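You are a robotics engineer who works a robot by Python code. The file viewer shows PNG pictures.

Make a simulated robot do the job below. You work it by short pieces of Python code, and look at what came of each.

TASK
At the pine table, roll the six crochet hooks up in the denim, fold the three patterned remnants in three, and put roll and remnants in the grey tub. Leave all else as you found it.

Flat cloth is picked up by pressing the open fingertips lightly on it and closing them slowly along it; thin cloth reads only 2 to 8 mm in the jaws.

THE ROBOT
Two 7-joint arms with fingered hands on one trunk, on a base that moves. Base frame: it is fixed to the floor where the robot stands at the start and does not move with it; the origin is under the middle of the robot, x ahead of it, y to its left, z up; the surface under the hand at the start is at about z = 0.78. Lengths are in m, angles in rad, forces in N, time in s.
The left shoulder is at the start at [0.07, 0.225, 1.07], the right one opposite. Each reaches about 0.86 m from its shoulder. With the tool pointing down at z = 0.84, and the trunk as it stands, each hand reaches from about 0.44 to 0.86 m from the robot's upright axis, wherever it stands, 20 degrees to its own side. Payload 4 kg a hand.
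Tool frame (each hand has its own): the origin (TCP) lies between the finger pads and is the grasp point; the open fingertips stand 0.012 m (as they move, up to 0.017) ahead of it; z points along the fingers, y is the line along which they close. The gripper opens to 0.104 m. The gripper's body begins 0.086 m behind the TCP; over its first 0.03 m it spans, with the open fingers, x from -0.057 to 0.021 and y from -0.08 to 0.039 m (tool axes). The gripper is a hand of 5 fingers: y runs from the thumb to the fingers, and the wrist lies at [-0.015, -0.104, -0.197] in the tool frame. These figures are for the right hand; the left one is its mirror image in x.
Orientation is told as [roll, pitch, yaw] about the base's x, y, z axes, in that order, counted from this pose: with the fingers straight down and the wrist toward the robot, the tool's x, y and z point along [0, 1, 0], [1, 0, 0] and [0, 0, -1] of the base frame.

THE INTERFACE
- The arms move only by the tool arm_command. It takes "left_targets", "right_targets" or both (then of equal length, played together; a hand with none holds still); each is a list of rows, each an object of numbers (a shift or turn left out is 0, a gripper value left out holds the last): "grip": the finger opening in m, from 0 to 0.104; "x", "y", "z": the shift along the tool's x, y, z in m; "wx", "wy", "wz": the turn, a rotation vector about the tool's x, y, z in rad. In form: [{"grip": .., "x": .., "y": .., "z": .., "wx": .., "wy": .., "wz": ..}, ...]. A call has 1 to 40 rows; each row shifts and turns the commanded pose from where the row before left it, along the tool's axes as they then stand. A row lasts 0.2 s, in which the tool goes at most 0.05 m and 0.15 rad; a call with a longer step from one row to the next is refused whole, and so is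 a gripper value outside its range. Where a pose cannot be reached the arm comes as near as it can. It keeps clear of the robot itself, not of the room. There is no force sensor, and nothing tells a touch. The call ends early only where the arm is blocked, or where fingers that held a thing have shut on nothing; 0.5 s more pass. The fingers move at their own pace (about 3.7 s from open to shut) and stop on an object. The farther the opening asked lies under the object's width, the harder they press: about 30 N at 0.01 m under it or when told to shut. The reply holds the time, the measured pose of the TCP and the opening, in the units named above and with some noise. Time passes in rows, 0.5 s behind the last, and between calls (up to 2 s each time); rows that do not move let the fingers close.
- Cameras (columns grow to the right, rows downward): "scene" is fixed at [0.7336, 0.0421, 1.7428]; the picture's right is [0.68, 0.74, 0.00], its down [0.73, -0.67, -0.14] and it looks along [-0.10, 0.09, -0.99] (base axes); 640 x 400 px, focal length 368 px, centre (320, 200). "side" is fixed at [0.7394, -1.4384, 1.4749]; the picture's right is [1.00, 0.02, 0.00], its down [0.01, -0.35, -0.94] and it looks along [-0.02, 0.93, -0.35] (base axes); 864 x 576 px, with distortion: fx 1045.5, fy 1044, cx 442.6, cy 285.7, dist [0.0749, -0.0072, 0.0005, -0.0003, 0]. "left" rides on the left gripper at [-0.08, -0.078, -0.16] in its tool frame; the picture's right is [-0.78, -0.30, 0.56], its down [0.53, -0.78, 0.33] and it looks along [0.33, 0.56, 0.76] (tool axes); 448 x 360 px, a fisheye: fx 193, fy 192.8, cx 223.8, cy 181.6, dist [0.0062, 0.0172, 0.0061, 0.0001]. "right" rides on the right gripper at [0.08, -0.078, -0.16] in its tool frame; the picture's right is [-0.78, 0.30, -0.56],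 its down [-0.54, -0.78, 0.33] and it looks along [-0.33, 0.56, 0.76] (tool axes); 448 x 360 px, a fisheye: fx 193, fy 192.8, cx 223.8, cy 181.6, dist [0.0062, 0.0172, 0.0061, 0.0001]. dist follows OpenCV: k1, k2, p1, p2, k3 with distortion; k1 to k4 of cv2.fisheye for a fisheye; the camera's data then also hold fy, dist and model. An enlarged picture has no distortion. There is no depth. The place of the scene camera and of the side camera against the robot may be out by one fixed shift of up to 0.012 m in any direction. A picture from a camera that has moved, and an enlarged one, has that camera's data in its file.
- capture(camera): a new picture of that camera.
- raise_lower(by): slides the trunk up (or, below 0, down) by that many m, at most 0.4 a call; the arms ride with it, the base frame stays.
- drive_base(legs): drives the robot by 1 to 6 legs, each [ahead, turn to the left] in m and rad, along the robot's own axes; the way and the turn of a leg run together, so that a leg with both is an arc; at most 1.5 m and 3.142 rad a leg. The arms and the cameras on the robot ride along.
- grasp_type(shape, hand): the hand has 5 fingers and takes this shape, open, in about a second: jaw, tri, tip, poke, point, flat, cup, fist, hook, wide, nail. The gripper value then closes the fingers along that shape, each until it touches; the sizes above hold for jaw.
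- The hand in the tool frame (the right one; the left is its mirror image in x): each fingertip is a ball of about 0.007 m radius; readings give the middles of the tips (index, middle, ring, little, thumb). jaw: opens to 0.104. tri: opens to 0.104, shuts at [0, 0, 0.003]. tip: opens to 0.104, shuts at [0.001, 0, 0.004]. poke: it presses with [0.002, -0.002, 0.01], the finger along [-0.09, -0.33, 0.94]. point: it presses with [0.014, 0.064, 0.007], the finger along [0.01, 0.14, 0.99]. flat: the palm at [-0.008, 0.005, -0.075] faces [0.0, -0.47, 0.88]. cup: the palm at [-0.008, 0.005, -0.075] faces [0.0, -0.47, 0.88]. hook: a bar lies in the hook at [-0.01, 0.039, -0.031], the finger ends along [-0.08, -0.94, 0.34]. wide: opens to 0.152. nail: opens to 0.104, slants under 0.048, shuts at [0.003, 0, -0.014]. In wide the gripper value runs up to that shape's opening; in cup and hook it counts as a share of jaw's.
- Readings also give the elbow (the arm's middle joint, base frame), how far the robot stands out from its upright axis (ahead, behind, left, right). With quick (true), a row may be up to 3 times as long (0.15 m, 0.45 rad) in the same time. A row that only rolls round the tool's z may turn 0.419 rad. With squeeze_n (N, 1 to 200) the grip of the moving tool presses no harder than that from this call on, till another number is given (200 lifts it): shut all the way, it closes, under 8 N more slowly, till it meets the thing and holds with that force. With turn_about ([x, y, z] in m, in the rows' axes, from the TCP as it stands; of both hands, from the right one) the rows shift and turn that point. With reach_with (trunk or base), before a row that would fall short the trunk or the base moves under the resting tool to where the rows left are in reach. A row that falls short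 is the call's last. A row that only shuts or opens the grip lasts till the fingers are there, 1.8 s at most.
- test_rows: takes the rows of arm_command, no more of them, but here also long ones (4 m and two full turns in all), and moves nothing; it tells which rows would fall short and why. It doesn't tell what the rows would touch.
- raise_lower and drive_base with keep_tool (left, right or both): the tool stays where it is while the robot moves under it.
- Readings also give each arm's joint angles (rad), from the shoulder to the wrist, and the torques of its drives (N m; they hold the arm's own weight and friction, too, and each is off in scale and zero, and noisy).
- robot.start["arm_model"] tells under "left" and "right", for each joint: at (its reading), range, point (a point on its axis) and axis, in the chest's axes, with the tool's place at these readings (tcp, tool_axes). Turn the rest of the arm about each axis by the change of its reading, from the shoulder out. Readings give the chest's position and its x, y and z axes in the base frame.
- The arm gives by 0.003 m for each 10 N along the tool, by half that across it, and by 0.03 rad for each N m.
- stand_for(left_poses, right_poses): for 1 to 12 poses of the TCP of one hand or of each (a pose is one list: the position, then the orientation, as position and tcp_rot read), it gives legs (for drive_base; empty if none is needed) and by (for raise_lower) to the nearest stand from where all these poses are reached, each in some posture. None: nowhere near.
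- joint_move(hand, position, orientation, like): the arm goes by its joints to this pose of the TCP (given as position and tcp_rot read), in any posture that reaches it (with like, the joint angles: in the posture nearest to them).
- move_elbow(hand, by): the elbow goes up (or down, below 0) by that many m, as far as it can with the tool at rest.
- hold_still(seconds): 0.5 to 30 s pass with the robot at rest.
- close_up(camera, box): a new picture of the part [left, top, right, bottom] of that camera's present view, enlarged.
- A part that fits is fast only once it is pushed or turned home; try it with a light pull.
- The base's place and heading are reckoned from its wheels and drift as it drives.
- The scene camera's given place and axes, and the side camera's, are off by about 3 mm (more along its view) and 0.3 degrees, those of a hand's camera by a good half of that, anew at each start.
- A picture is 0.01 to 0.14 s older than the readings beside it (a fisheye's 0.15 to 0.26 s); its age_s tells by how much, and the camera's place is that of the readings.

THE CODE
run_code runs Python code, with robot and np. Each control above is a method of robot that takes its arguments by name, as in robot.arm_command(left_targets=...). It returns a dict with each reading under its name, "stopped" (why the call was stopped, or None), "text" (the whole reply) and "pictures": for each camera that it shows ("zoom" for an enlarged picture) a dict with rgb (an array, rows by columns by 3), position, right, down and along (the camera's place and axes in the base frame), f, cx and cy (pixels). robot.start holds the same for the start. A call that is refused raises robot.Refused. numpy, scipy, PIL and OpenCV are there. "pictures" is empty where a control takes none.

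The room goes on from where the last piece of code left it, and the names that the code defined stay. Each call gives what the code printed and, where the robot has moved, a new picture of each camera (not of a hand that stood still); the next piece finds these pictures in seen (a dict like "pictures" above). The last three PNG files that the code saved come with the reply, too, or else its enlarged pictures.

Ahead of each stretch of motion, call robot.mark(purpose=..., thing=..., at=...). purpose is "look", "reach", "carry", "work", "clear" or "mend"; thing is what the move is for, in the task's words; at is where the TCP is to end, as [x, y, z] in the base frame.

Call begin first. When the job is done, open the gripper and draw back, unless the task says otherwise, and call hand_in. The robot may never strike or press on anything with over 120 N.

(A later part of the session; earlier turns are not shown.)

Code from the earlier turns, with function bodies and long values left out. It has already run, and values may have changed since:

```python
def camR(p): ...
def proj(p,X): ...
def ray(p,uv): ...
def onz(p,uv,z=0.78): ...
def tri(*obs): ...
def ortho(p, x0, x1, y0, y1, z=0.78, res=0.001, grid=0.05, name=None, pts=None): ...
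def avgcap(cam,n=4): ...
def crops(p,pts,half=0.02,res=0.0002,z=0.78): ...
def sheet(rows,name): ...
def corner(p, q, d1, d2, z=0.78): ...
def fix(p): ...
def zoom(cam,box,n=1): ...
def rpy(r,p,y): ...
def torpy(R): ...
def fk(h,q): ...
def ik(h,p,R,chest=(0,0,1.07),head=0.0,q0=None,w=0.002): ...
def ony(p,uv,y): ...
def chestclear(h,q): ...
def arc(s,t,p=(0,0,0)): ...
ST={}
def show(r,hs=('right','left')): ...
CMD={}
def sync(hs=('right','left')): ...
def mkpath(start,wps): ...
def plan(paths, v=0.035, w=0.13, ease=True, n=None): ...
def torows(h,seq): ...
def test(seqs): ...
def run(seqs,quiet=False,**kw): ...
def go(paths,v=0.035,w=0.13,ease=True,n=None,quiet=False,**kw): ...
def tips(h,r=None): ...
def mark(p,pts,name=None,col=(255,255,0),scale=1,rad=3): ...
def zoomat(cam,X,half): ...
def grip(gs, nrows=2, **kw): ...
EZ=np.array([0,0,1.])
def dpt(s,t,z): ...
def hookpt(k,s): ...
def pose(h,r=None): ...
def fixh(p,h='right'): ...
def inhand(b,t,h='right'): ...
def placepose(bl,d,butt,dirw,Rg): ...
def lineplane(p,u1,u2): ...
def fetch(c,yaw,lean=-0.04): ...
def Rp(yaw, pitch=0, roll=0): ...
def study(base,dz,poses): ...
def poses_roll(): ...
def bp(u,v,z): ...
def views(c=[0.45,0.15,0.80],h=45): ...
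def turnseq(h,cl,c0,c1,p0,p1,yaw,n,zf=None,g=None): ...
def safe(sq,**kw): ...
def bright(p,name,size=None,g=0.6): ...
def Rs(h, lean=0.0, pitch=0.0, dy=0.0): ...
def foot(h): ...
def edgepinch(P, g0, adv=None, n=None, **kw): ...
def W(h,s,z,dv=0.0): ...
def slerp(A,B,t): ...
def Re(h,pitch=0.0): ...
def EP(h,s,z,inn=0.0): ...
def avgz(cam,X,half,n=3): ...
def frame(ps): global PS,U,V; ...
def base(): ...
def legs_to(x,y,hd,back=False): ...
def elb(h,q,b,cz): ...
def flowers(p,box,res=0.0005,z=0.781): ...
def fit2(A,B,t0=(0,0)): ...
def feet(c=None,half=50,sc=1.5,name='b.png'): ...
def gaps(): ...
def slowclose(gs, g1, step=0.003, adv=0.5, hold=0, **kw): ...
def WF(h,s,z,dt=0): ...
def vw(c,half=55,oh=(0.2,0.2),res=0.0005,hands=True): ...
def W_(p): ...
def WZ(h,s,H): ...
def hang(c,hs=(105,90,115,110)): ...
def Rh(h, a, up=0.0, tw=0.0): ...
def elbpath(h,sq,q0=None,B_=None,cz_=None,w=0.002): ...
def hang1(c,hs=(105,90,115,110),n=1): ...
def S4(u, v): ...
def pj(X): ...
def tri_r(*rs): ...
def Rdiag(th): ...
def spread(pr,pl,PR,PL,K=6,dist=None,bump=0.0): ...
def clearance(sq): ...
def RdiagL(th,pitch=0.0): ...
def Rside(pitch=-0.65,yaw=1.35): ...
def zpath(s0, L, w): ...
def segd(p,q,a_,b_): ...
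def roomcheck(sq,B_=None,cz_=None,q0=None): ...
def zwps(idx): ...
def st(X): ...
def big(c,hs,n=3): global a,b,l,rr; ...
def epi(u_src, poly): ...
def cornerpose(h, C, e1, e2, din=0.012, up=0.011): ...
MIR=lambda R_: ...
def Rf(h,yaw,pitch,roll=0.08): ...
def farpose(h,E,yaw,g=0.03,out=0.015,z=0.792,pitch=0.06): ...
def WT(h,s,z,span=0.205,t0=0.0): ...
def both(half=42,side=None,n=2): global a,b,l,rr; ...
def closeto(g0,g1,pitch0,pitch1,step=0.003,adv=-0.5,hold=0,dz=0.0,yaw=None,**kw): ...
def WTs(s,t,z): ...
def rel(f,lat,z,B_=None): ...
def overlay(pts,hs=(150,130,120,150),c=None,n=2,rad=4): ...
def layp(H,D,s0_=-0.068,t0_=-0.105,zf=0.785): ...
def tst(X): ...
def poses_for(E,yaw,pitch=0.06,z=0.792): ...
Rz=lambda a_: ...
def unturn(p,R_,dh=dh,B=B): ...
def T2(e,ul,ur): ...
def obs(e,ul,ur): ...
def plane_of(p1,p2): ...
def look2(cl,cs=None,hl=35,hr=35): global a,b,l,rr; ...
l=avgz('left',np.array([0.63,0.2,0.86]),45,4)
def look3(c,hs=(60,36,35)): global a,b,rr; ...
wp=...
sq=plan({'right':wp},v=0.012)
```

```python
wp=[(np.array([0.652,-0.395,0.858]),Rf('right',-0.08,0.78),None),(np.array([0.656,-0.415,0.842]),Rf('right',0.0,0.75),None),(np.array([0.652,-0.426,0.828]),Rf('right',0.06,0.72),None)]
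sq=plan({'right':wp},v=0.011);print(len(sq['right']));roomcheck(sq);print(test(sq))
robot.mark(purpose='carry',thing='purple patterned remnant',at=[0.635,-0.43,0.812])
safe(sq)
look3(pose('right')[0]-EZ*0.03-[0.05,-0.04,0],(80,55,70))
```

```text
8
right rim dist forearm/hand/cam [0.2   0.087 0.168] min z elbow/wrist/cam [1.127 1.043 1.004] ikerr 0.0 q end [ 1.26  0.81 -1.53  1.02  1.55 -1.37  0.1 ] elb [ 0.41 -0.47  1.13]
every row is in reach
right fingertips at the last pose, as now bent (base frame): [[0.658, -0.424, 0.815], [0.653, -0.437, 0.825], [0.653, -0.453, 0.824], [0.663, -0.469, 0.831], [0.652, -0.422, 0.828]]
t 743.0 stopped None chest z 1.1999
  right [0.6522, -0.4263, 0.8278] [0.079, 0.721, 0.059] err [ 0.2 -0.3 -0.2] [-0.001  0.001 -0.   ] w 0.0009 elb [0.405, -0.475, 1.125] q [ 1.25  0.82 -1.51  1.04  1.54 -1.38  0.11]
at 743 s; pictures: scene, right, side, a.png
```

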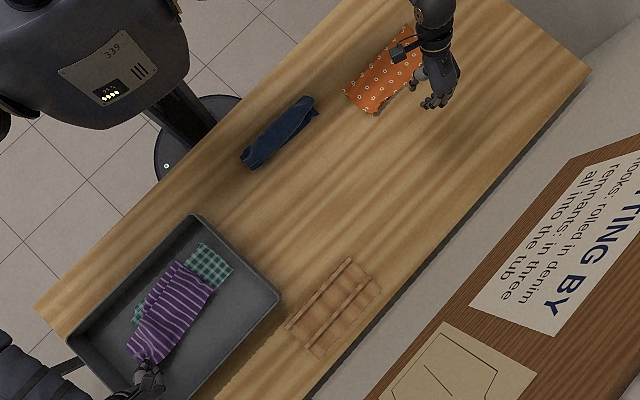

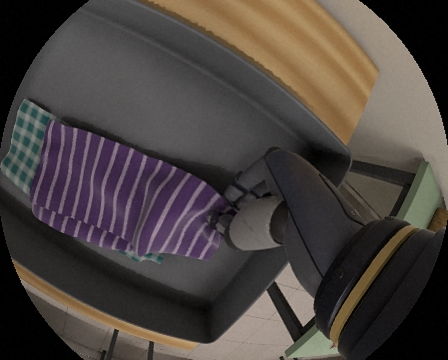

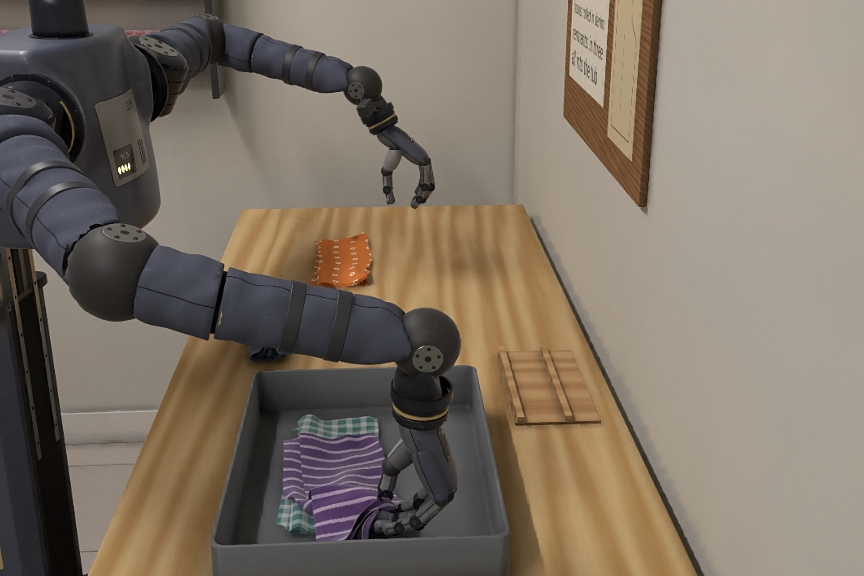

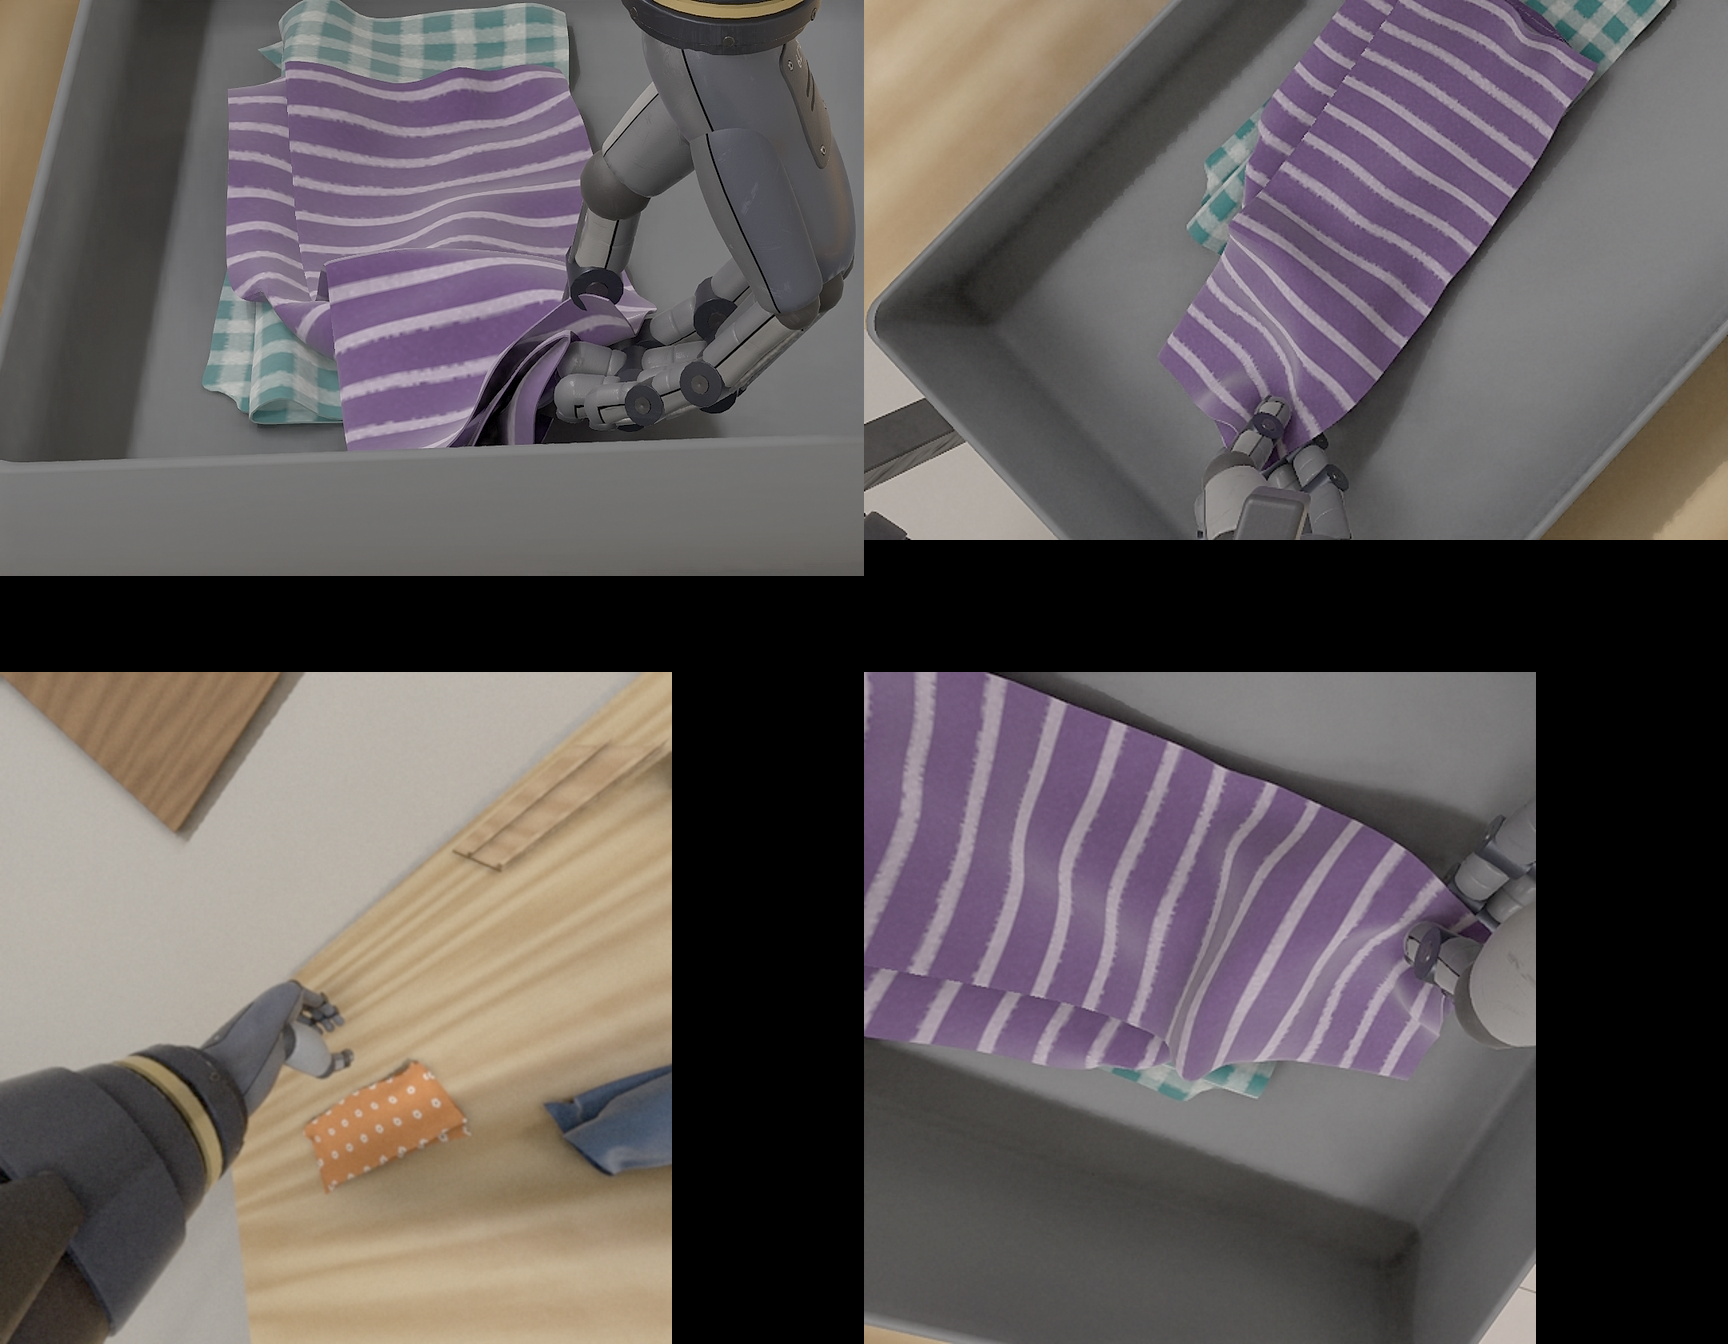

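```python
c=np.array([0.63,-0.44,0.80])
a=W_(avgz('side',c+[0,0.02,0.01],45,4));b=W_(avgz('scene',c,36,6));rr=fixh(avgz('right',np.array([0.655,-0.41,0.79]),35,4))
sheet([[bright(a,None,(864,576),0.6),bright(b,None,(864,540),0.55)],[bright(l,None,(672,672),0.6),bright(rr,None,(672,672),0.5)]],'a.png')
```

```text
at 743 s; pictures: a.png
```

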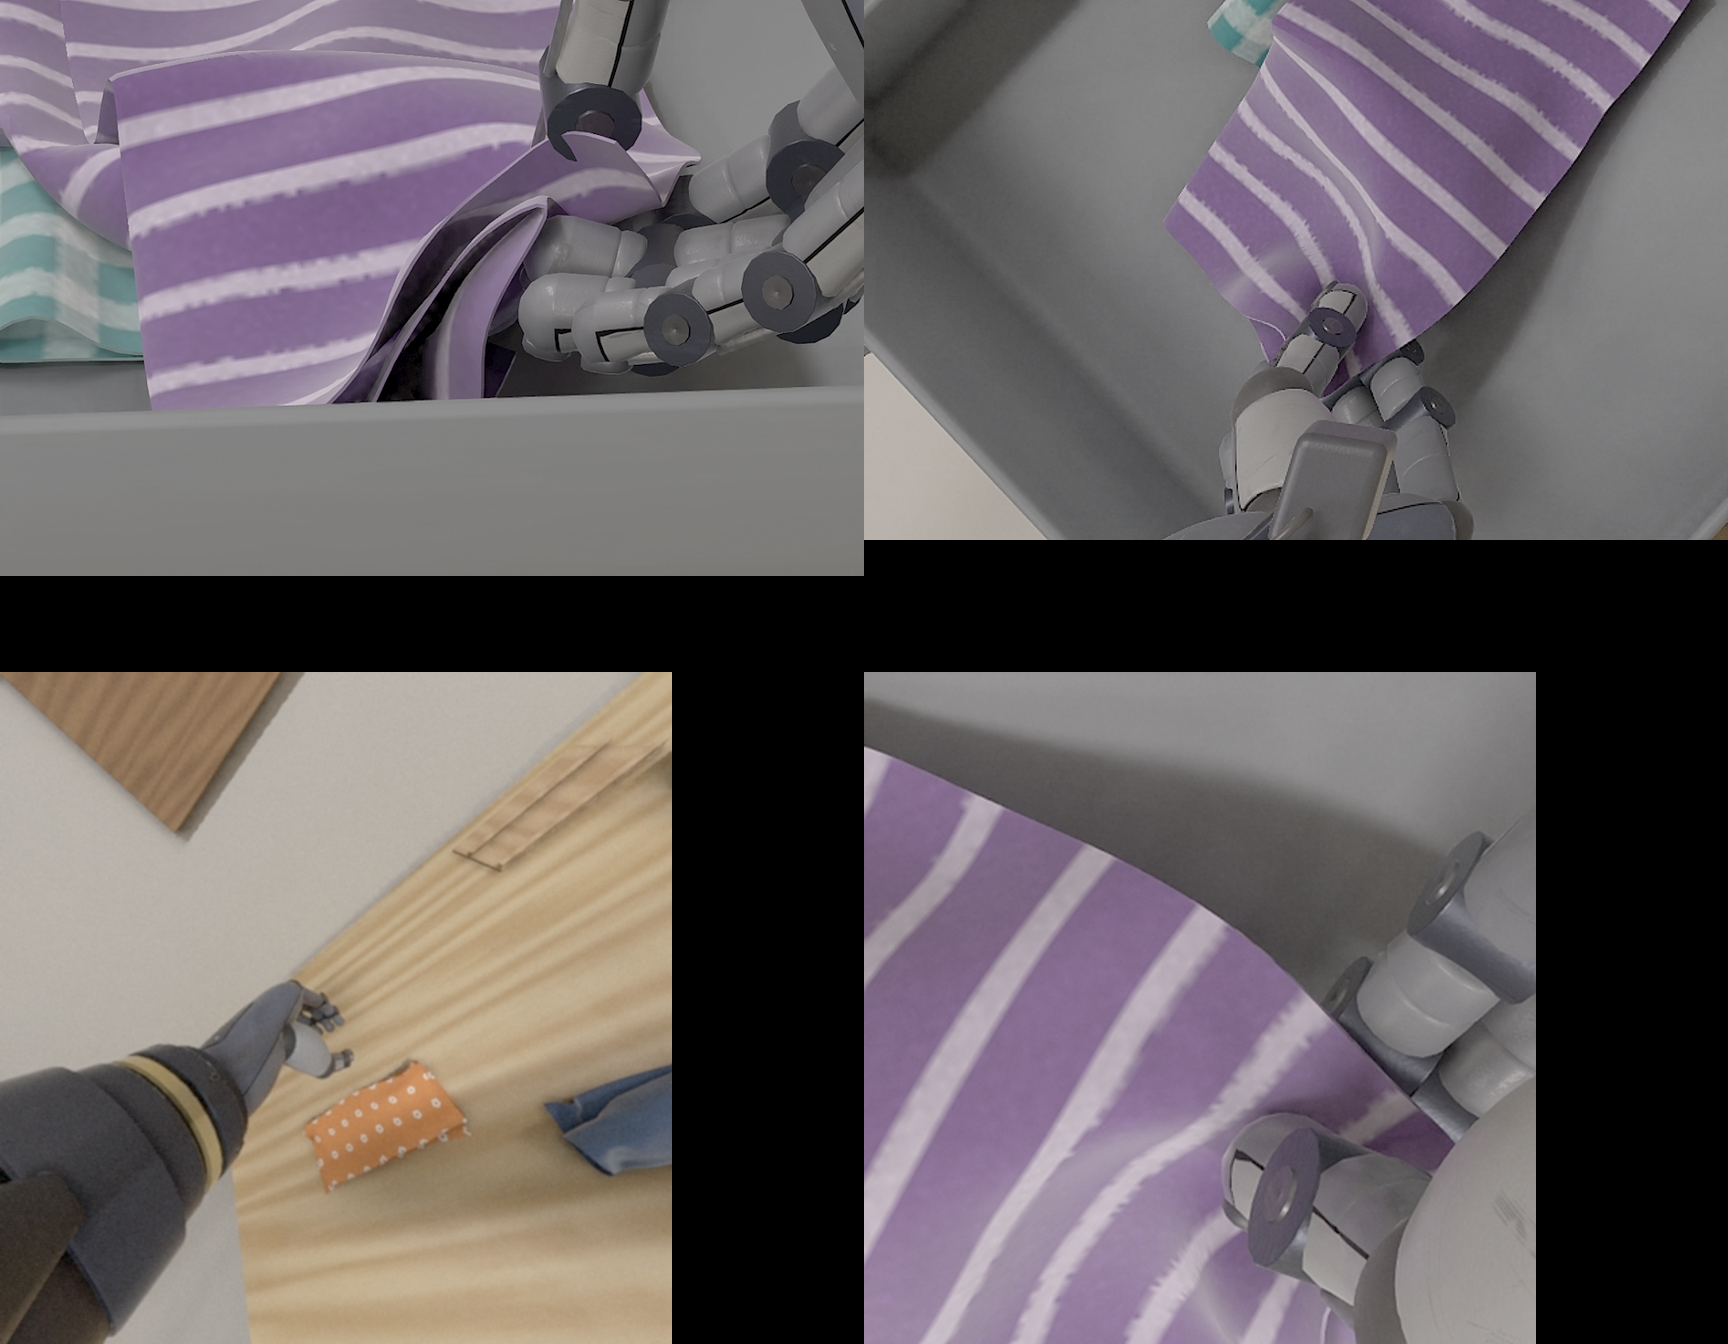

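```python
B=base()
e0=np.array([0.40,-0.09,-0.91]);e0/=np.linalg.norm(e0);w0=np.array([0.66,-0.62,0.42]);w0-=e0*(w0@e0);w0/=np.linalg.norm(w0)
def leftpose(P,psi,along=0.19,bite=0.016):
    Q=Rz(psi-0.3);e=Q@e0;w=Q@w0;z_=-w;x_=e;y_=np.cross(z_,x_)
    return P+e*along-w*bite,np.stack([x_,y_,z_],1)
r=ST['r'];cz=r['chest position'][2]
for P in(np.array([0.58,-0.08,1.13]),np.array([0.62,-0.02,1.13]),np.array([0.56,-0.2,1.13])):
  print('P',P)
  for psi in(1.2,1.6,2.0,2.4):
    pl,Rl=leftpose(P,psi)
    qr,e1,e2=ik('right',P,Rf('right',psi,0.05),chest=(B[0],B[1],cz),head=B[2],q0=np.array([1.56,1.11,-1.25,2.22,1.73,-1.24,0.19]))
    ql,e3,e4=ik('left',pl,Rl,chest=(B[0],B[1],cz),head=B[2],q0=np.array(r['left_joint angles']))
    print(psi,'R',qr.round(2),round(e1,3),'clr',round(chestclear('right',qr),2),'| L',ql.round(2),round(e3,3),round(e4,2),'elb',elb('left',ql,B,cz).round(2),'wrist',(pl+Rl@[0.015,-0.104,-0.197]).round(2),'cam',(pl+Rl@[-0.08,-0.078,-0.16]).round(2))
```

```text
P [ 0.58 -0.08  1.13]
1.2 R [ 1.64  0.68 -1.24  1.91  1.83 -1.31  0.01] 0.0 clr 0.28 | L [ 1.1   0.29 -1.15  0.92  2.2  -1.6  -0.16] 0.0 0.0 elb [0.53 0.27 1.06] wrist [0.79 0.1  1.03] cam [0.73 0.04 1.1 ]
1.6 R [ 1.58  0.59 -1.18  1.75  1.99 -1.46 -0.43] 0.0 clr 0.3 | L [ 0.96  0.64 -1.16  1.48  2.21 -1.08  0.12] 0.0 0.0 elb [0.48 0.38 1.05] wrist [0.7  0.17 1.03] cam [0.67 0.09 1.1 ]
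2.0 R [ 1.55  0.47 -1.14  1.6   2.09 -1.67 -0.8 ] 0.0 clr 0.3 | L [ 0.89  0.91 -1.26  1.92  1.96 -0.52  0.53] 0.0 0.0 elb [0.43 0.45 1.07] wrist [0.6  0.19 1.03] cam [0.6  0.11 1.1 ]
2.4 R [ 1.54  0.34 -1.12  1.46  2.13 -1.9  -1.12] 0.0 clr 0.29 | L [ 0.29  0.82 -0.76  2.27  0.77 -0.63  1.53] 0.0 0.0 elb [0.34 0.45 0.98] wrist [0.49 0.18 1.03] cam [0.52 0.1  1.1 ]
P [ 0.62 -0.02  1.13]
1.2 R [ 1.66  0.47 -1.28  1.71  1.78 -1.29  0.01] 0.0 clr 0.29 | L [ 1.15  0.26 -1.1   0.64  2.16 -1.8  -0.32] 0.0 0.0 elb [0.54 0.26 1.08] wrist [0.83 0.16 1.03] cam [0.77 0.1  1.1 ]
1.6 R [ 1.6   0.38 -1.21  1.53  1.94 -1.45 -0.45] 0.0 clr 0.29 | L [ 0.98  0.67 -1.12  1.3   2.28 -1.26 -0.01] 0.0 0.0 elb [0.48 0.39 1.06] wrist [0.74 0.23 1.03] cam [0.71 0.15 1.1 ]
2.0 R [ 1.58  0.26 -1.17  1.35  2.03 -1.67 -0.85] 0.0 clr 0.29 | L [ 0.84  0.97 -1.14  1.77  2.19 -0.7   0.27] 0.0 0.0 elb [0.41 0.47 1.07] wrist [0.64 0.25 1.03] cam [0.64 0.17 1.1 ]
2.4 R [ 1.59  0.13 -1.15  1.17  2.05 -1.9  -1.21] 0.0 clr 0.27 | L [ 0.54  1.09 -0.98  2.15  1.13 -0.35  1.37] 0.0 0.0 elb [0.36 0.5  1.06] wrist [0.53 0.24 1.03] cam [0.56 0.16 1.1 ]
P [ 0.56 -0.2   1.13]
1.2 R [ 1.58  1.01 -1.16  1.97  1.98 -1.4  -0.24] 0.0 clr 0.3 | L [ 1.11  0.01 -1.14  0.76  2.12 -1.5  -0.12] 0.0 0.0 elb [0.53 0.18 1.06] wrist [ 0.77 -0.02  1.03] cam [ 0.71 -0.08  1.1 ]
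1.6 R [ 1.53  0.9  -1.11  1.82  2.1  -1.58 -0.62] 0.0 clr 0.32 | L [ 0.99  0.39 -1.23  1.43  2.05 -0.93  0.29] 0.0 0.0 elb [0.51 0.3  1.03] wrist [0.68 0.05 1.03] cam [ 0.65 -0.03  1.1 ]
2.0 R [ 1.51  0.77 -1.07  1.7   2.17 -1.79 -0.94] 0.0 clr 0.32 | L [ 0.89  0.59 -1.29  1.89  1.37 -0.5   1.09] 0.0 0.0 elb [0.47 0.37 1.02] wrist [0.58 0.07 1.03] cam [ 0.58 -0.01  1.1 ]
2.4 R [ 1.57  0.67 -1.16  1.61  2.24 -1.96 -1.26] 0.0 clr 0.32 | L [ 0.3   0.37 -0.87  2.18  0.42 -0.89  1.6 ] 0.0 0.0 elb [0.35 0.32 0.9 ] wrist [0.47 0.06 1.03] cam [ 0.5  -0.02  1.1 ]
at 743 s; pictures: none, as the robot has not moved
```

```python
P=np.array([0.56,-0.21,1.13]);psi=1.6
pl,Rl=leftpose(P,psi);pre=pl-Rl[:,2]*0.085
print(pl,pre)
p0,R0_=CMD['left']
paths={'right':[(np.array([0.635,-0.395,0.895]),Rf('right',0.25,0.55),None),(np.array([0.595,-0.325,0.975]),Rf('right',0.7,0.35),None),(np.array([0.565,-0.265,1.05]),Rf('right',1.15,0.18),None),(P,Rf('right',psi,0.05),None)],
       'left':[(p0*0.8+pre*0.2+[0,0,0.02],slerp(R0_,Rl,0.25),0.05),(p0*0.52+pre*0.48+[0,0,0.025],slerp(R0_,Rl,0.55),0.05),(p0*0.24+pre*0.76+[0,0,0.015],slerp(R0_,Rl,0.82),0.05),(pre,Rl,0.05)]}
sq=plan(paths,v=0.028,w=0.11);print(len(sq['right']));roomcheck(sq);print(clearance(sq));print(test(sq))
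```

```text
[ 0.5843 -0.1491  0.9509] [ 0.6513 -0.1071  0.9819]
22
right rim dist forearm/hand/cam [0.209 0.096 0.179] min z elbow/wrist/cam [1.129 1.052 1.013] ikerr 0.0 q end [ 1.56  0.93 -1.14  1.82  2.13 -1.57 -0.66] elb [ 0.39 -0.5   1.21]
left rim dist forearm/hand/cam [0.269 0.168 0.269] min z elbow/wrist/cam [1.068 1.06  1.113] ikerr 0.0 q end [ 1.12  0.37 -1.22  1.2   2.21 -1.09  0.16] elb [0.53 0.3  1.07]
[0.765 0.741 0.716 0.691 0.666 0.64  0.615 0.589 0.56  0.52  0.48  0.442 0.405 0.37  0.336 0.305 0.277 0.254 0.236 0.22  0.206 0.202]
every row is in reach
left fingertips at the last pose, as now bent (base frame): [[0.66, -0.129, 0.982], [0.663, -0.123, 0.967], [0.67, -0.115, 0.952], [0.683, -0.105, 0.943], [0.635, -0.09, 0.985]]
right fingertips at the last pose, as now bent (base frame): [[0.557, -0.198, 1.124], [0.571, -0.208, 1.128], [0.587, -0.208, 1.126], [0.603, -0.205, 1.138], [0.556, -0.21, 1.13]]
at 743 s; pictures: scene, side
```

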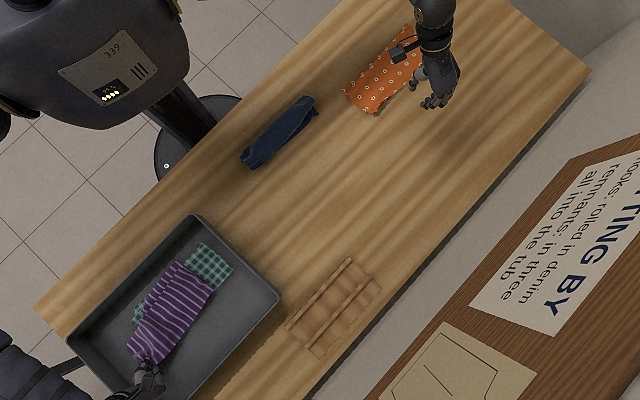

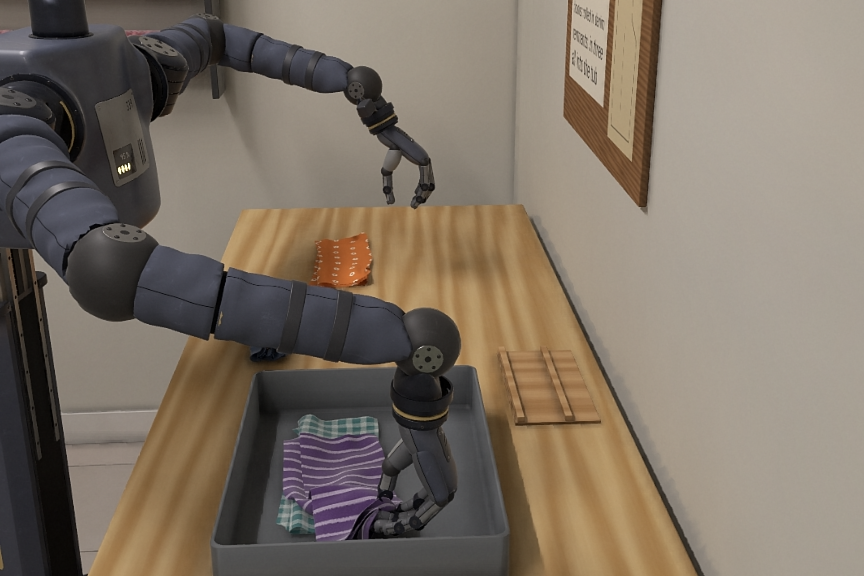

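```python
robot.mark(purpose='mend',thing='purple patterned remnant',at=[float(x) for x in pl])
safe(sq);gaps()
big(np.array([0.57,-0.18,0.98]),(140,80,100,100))
```

```text
t 748.1 stopped None chest z 1.1995
  right [0.5596, -0.2103, 1.1299] [0.08, 0.052, 1.597] err [-0.4 -0.3 -0.1] [-0.002 -0.    -0.003] w 0.0009 elb [0.386, -0.5, 1.208] q [ 1.57  0.94 -1.16  1.83  2.13 -1.56 -0.65]
  left [0.6509, -0.1079, 0.982] [-1.192, 0.19, -0.936] err [-0.4 -0.8  0.1] [-0.001  0.001 -0.   ] w 0.0487 elb [0.53, 0.298, 1.067] q [ 1.11  0.37 -1.22  1.21  2.21 -1.09  0.17]
right i-t 0.0136 m-t 0.0157 w 0.0009
left i-t 0.0651 m-t 0.0651 w 0.0487
at 750 s; pictures: scene, right, left, side, a.png
```

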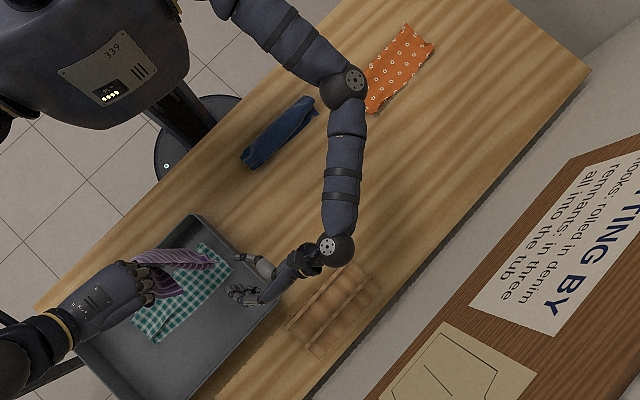

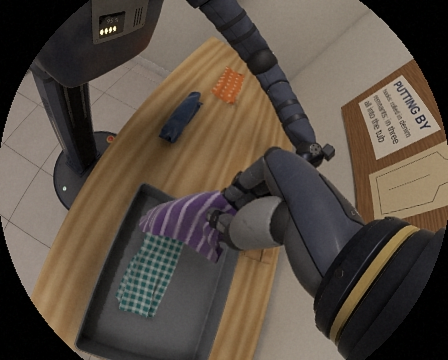

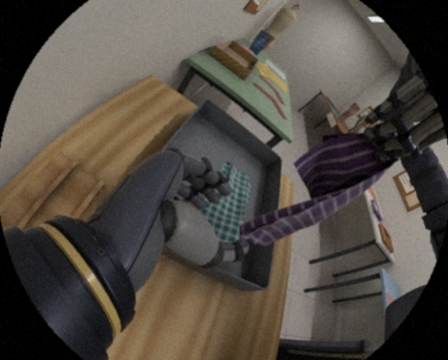

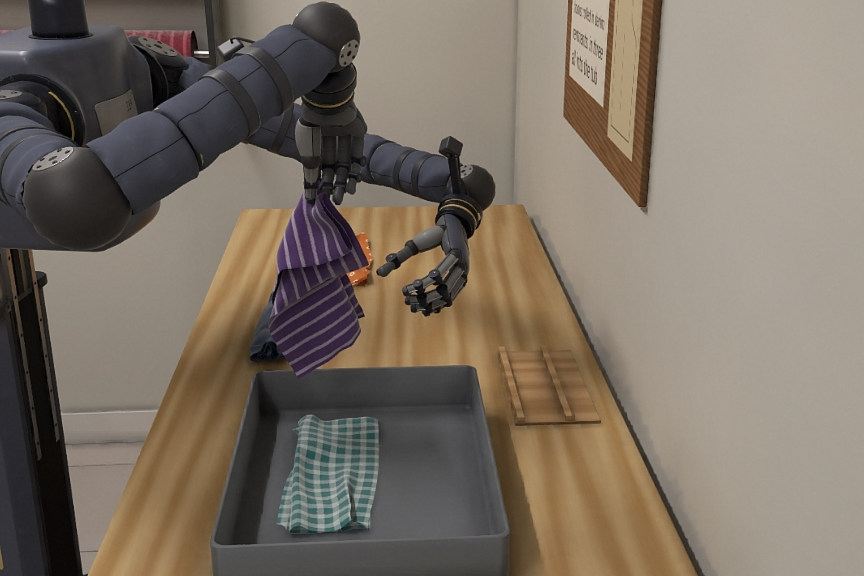

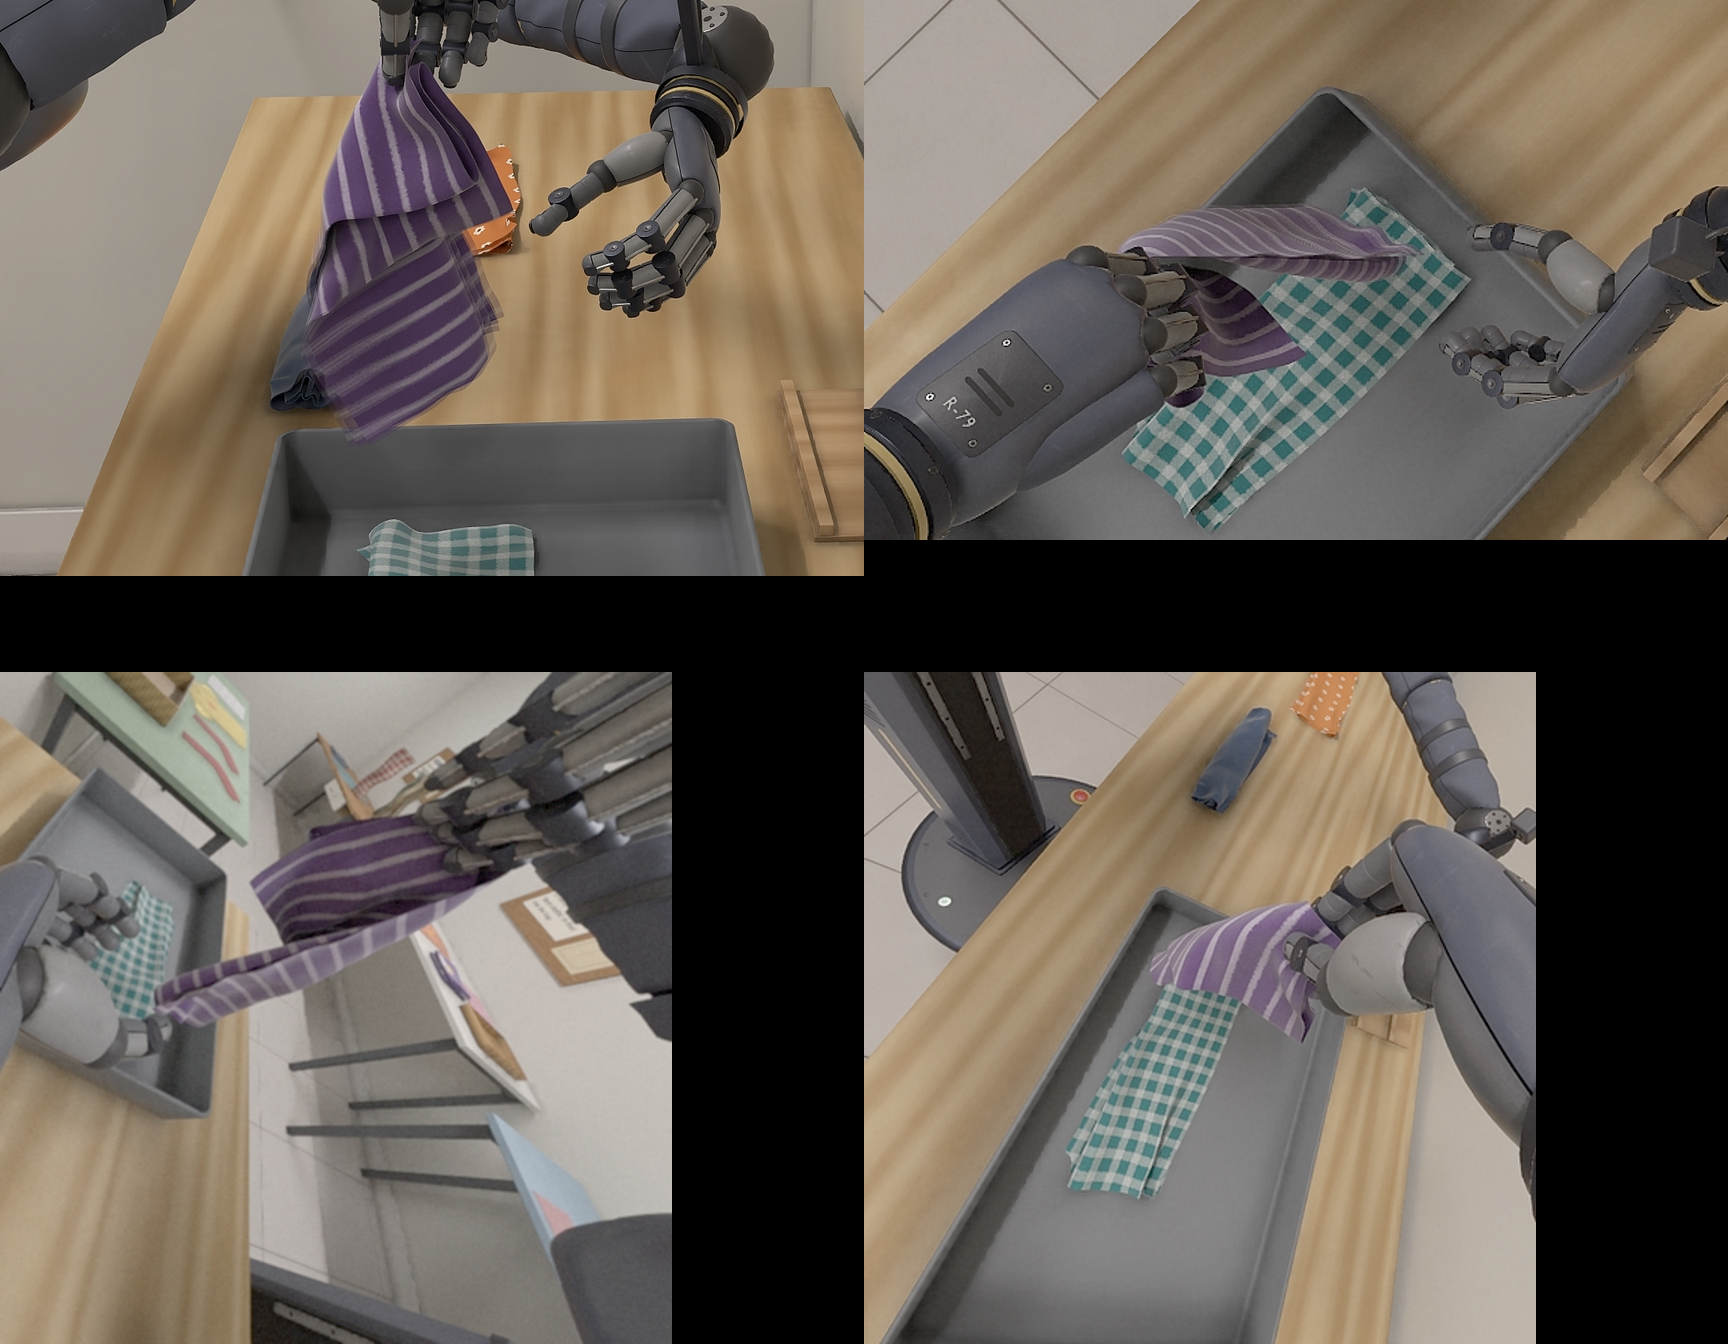

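```python
c=np.array([0.59,-0.15,0.95])
a=W_(avgz('side',c,75,3));b=W_(avgz('scene',c,36,5));l=avgz('left',c,35,4)
sheet([[bright(a,None,(864,576),0.65),bright(b,None,(864,540),0.6)],[bright(l,None,(672,672),0.6),bright(rr,None,(672,672),0.5)]],'a.png')
```

```text
at 750 s; pictures: a.png
```

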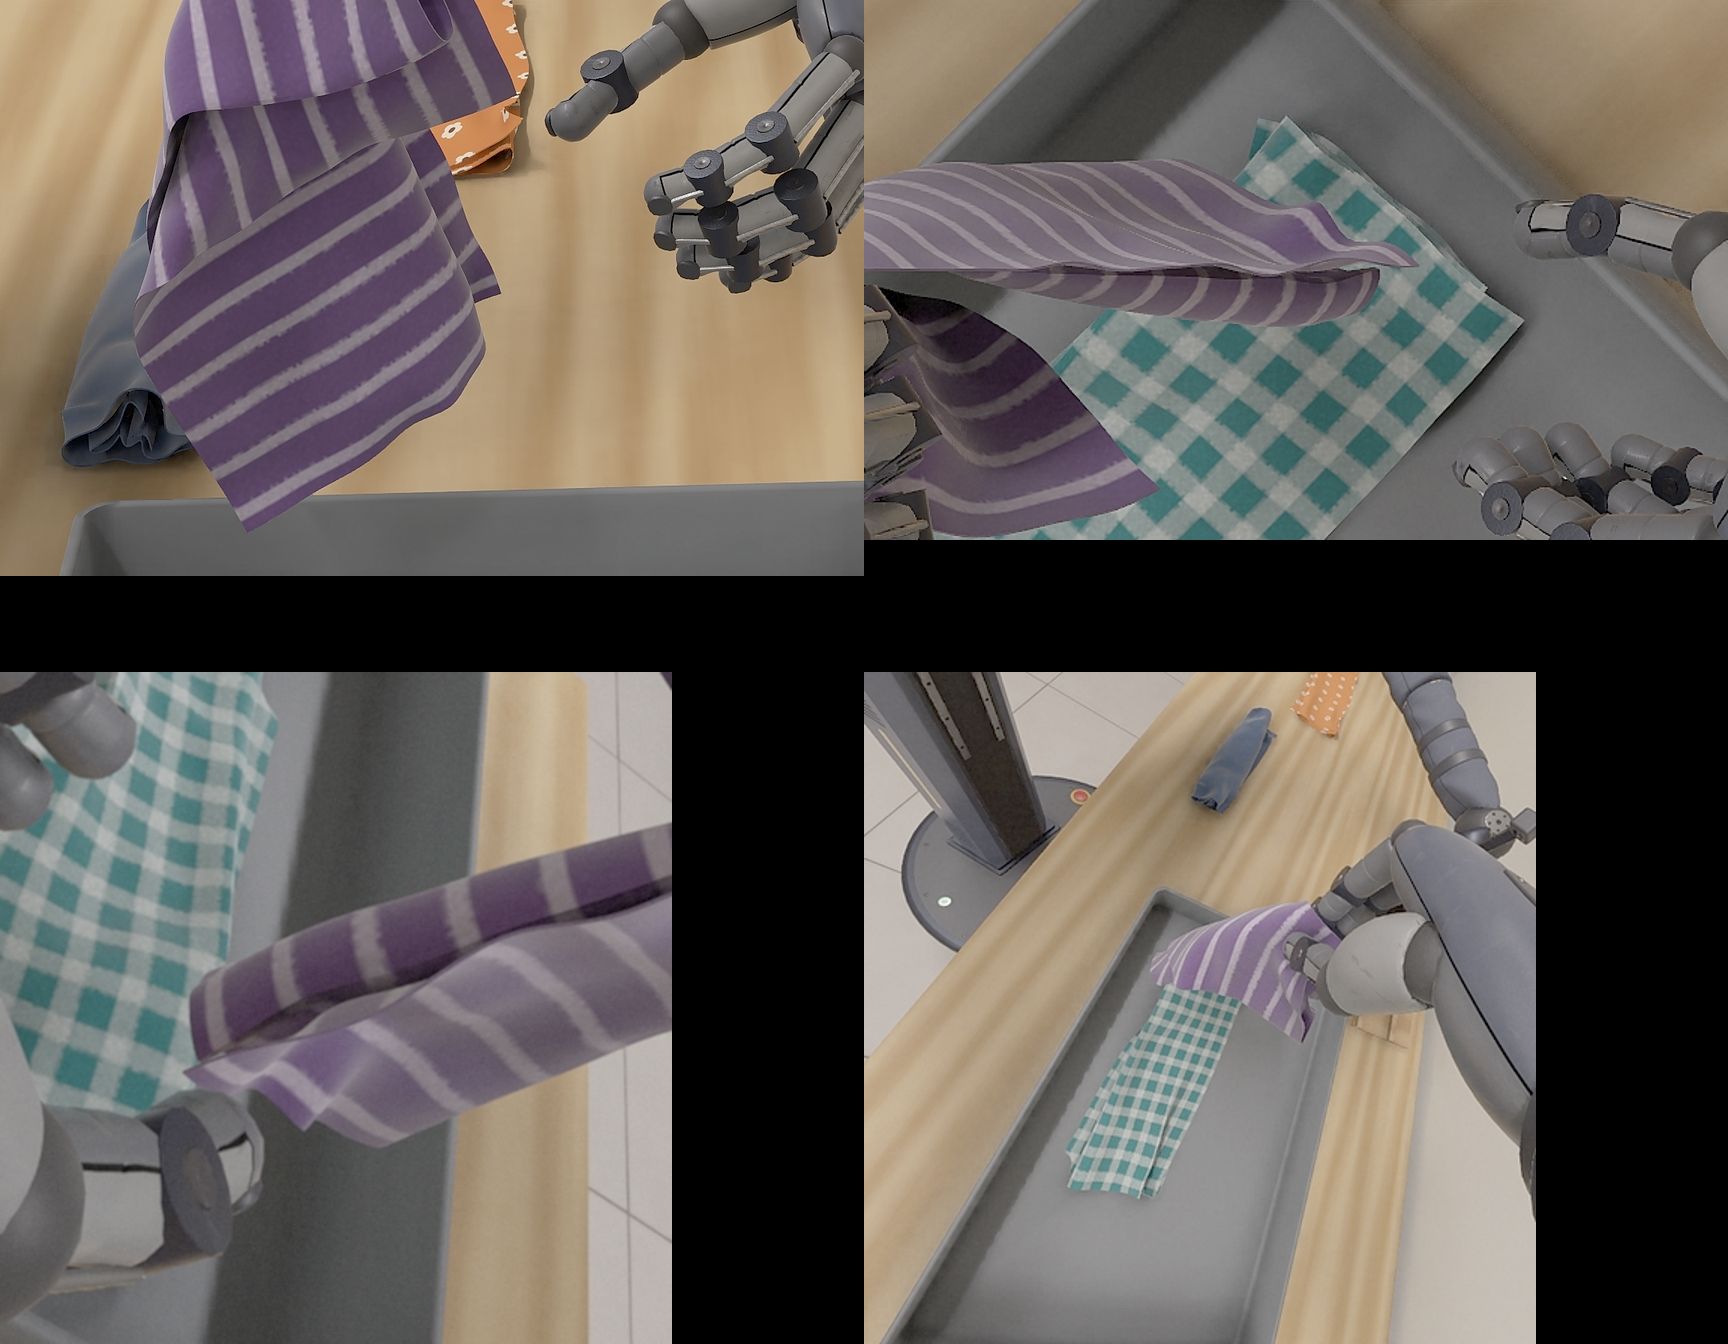

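```python
T=tips('left');print(T.round(4),pj(T[0]),pj(T[4]))
pts={}
for nm,o_ in(('topcorner',[(500,293),(1417,265),(185,1073)]),('foldcorner',[(485,352),(1379,278),(190,1020)]),('fold s2',[(470,300),(1325,300),(285,975)]),('fold s3',[(455,255),(1280,295),(372,935)]),('fold s4',[(437,218),(1235,298),(460,905)]),('top s2',[(478,243),(1335,262),(335,1032)]),('top s4',[(452,177),(1215,258),(497,955)]),('nearcorner',[(247,532),(1175,160)])):
    X,e_=tri(*[S4(*u) for u in o_]);pts[nm]=X;print(nm,X.round(4),e_,'from P',np.linalg.norm(X-pose('right')[0]).round(3),'in left tool',(pose('left')[1].T@(X-pose('left')[0])).round(3))
```

```text
[[ 0.6658 -0.1378  0.9804]
 [ 0.6685 -0.1311  0.9644]
 [ 0.6761 -0.1234  0.9499]
 [ 0.6883 -0.1141  0.9405]
 [ 0.6294 -0.0843  0.9873]] [(678, 194), (1491, 490), (86, 721), (1348, 963)] [(583, 121), (1547, 254), (197, 1137), (1339, 904)]
topcorner [ 0.602  -0.1243  0.9371] [0.0004, 0.0026, 0.0028] from P 0.215 in left tool [ 0.026 -0.007  0.063]
foldcorner [ 0.5968 -0.1411  0.9231] [0.0013, 0.0058, 0.005] from P 0.221 in left tool [0.031 0.006 0.081]
fold s2 [ 0.5934 -0.1491  0.9454] [0.0007, 0.0033, 0.0028] from P 0.197 in left tool [0.007 0.006 0.079]
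fold s3 [ 0.5886 -0.1533  0.9639] [0.0013, 0.0049, 0.0039] from P 0.178 in left tool [-0.012  0.003  0.078]
fold s4 [ 0.5833 -0.1584  0.9795] [0.0014, 0.0044, 0.0033] from P 0.161 in left tool [-0.029  0.001  0.079]
top s2 [ 0.5918 -0.1343  0.9611] [0.004, 0.0045, 0.0006] from P 0.188 in left tool [-0.002 -0.01   0.067]
top s4 [ 0.5807 -0.1485  0.99  ] [0.0084, 0.0108, 0.0032] from P 0.154 in left tool [-0.036 -0.01   0.073]
nearcorner [ 0.5146 -0.1732  0.868 ] [0.0021, 0.0021] from P 0.268 in left tool [ 0.054 -0.006  0.181]
at 750 s; pictures: none, as the robot has not moved
```

```python
p0,Rl=CMD['left'];tgt=p0+Rl@np.array([0.005,0.0,0.092])
sq=plan({'left':[(tgt,Rl,0.046)]},v=0.02);roomcheck(sq)
safe(sq)
c=tgt
a=W_(avgz('side',c,75,2));b=W_(avgz('scene',c,36,3));l=avgz('left',c,35,3)
sheet([[bright(a,None,(864,576),0.65),bright(b,None,(864,540),0.6)],[bright(l,None,(672,672),0.6),bright(rr,None,(672,672),0.5)]],'a.png')
```

```text
left rim dist forearm/hand/cam [0.215 0.122 0.215] min z elbow/wrist/cam [1.04  1.022 1.09 ] ikerr 0.0 q end [ 1.02  0.37 -1.3   1.42  2.1  -0.87  0.27] elb [0.52 0.3  1.04]
t 751.4 stopped None chest z 1.2
  left [0.5795, -0.1519, 0.944] [-1.192, 0.19, -0.936] err [-0.2 -1.1  0.2] [-0.001  0.001 -0.   ] w 0.0461 elb [0.515, 0.298, 1.04] q [ 1.02  0.37 -1.3   1.43  2.1  -0.87  0.27]
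at 751 s; pictures: scene, left, side, a.png
```

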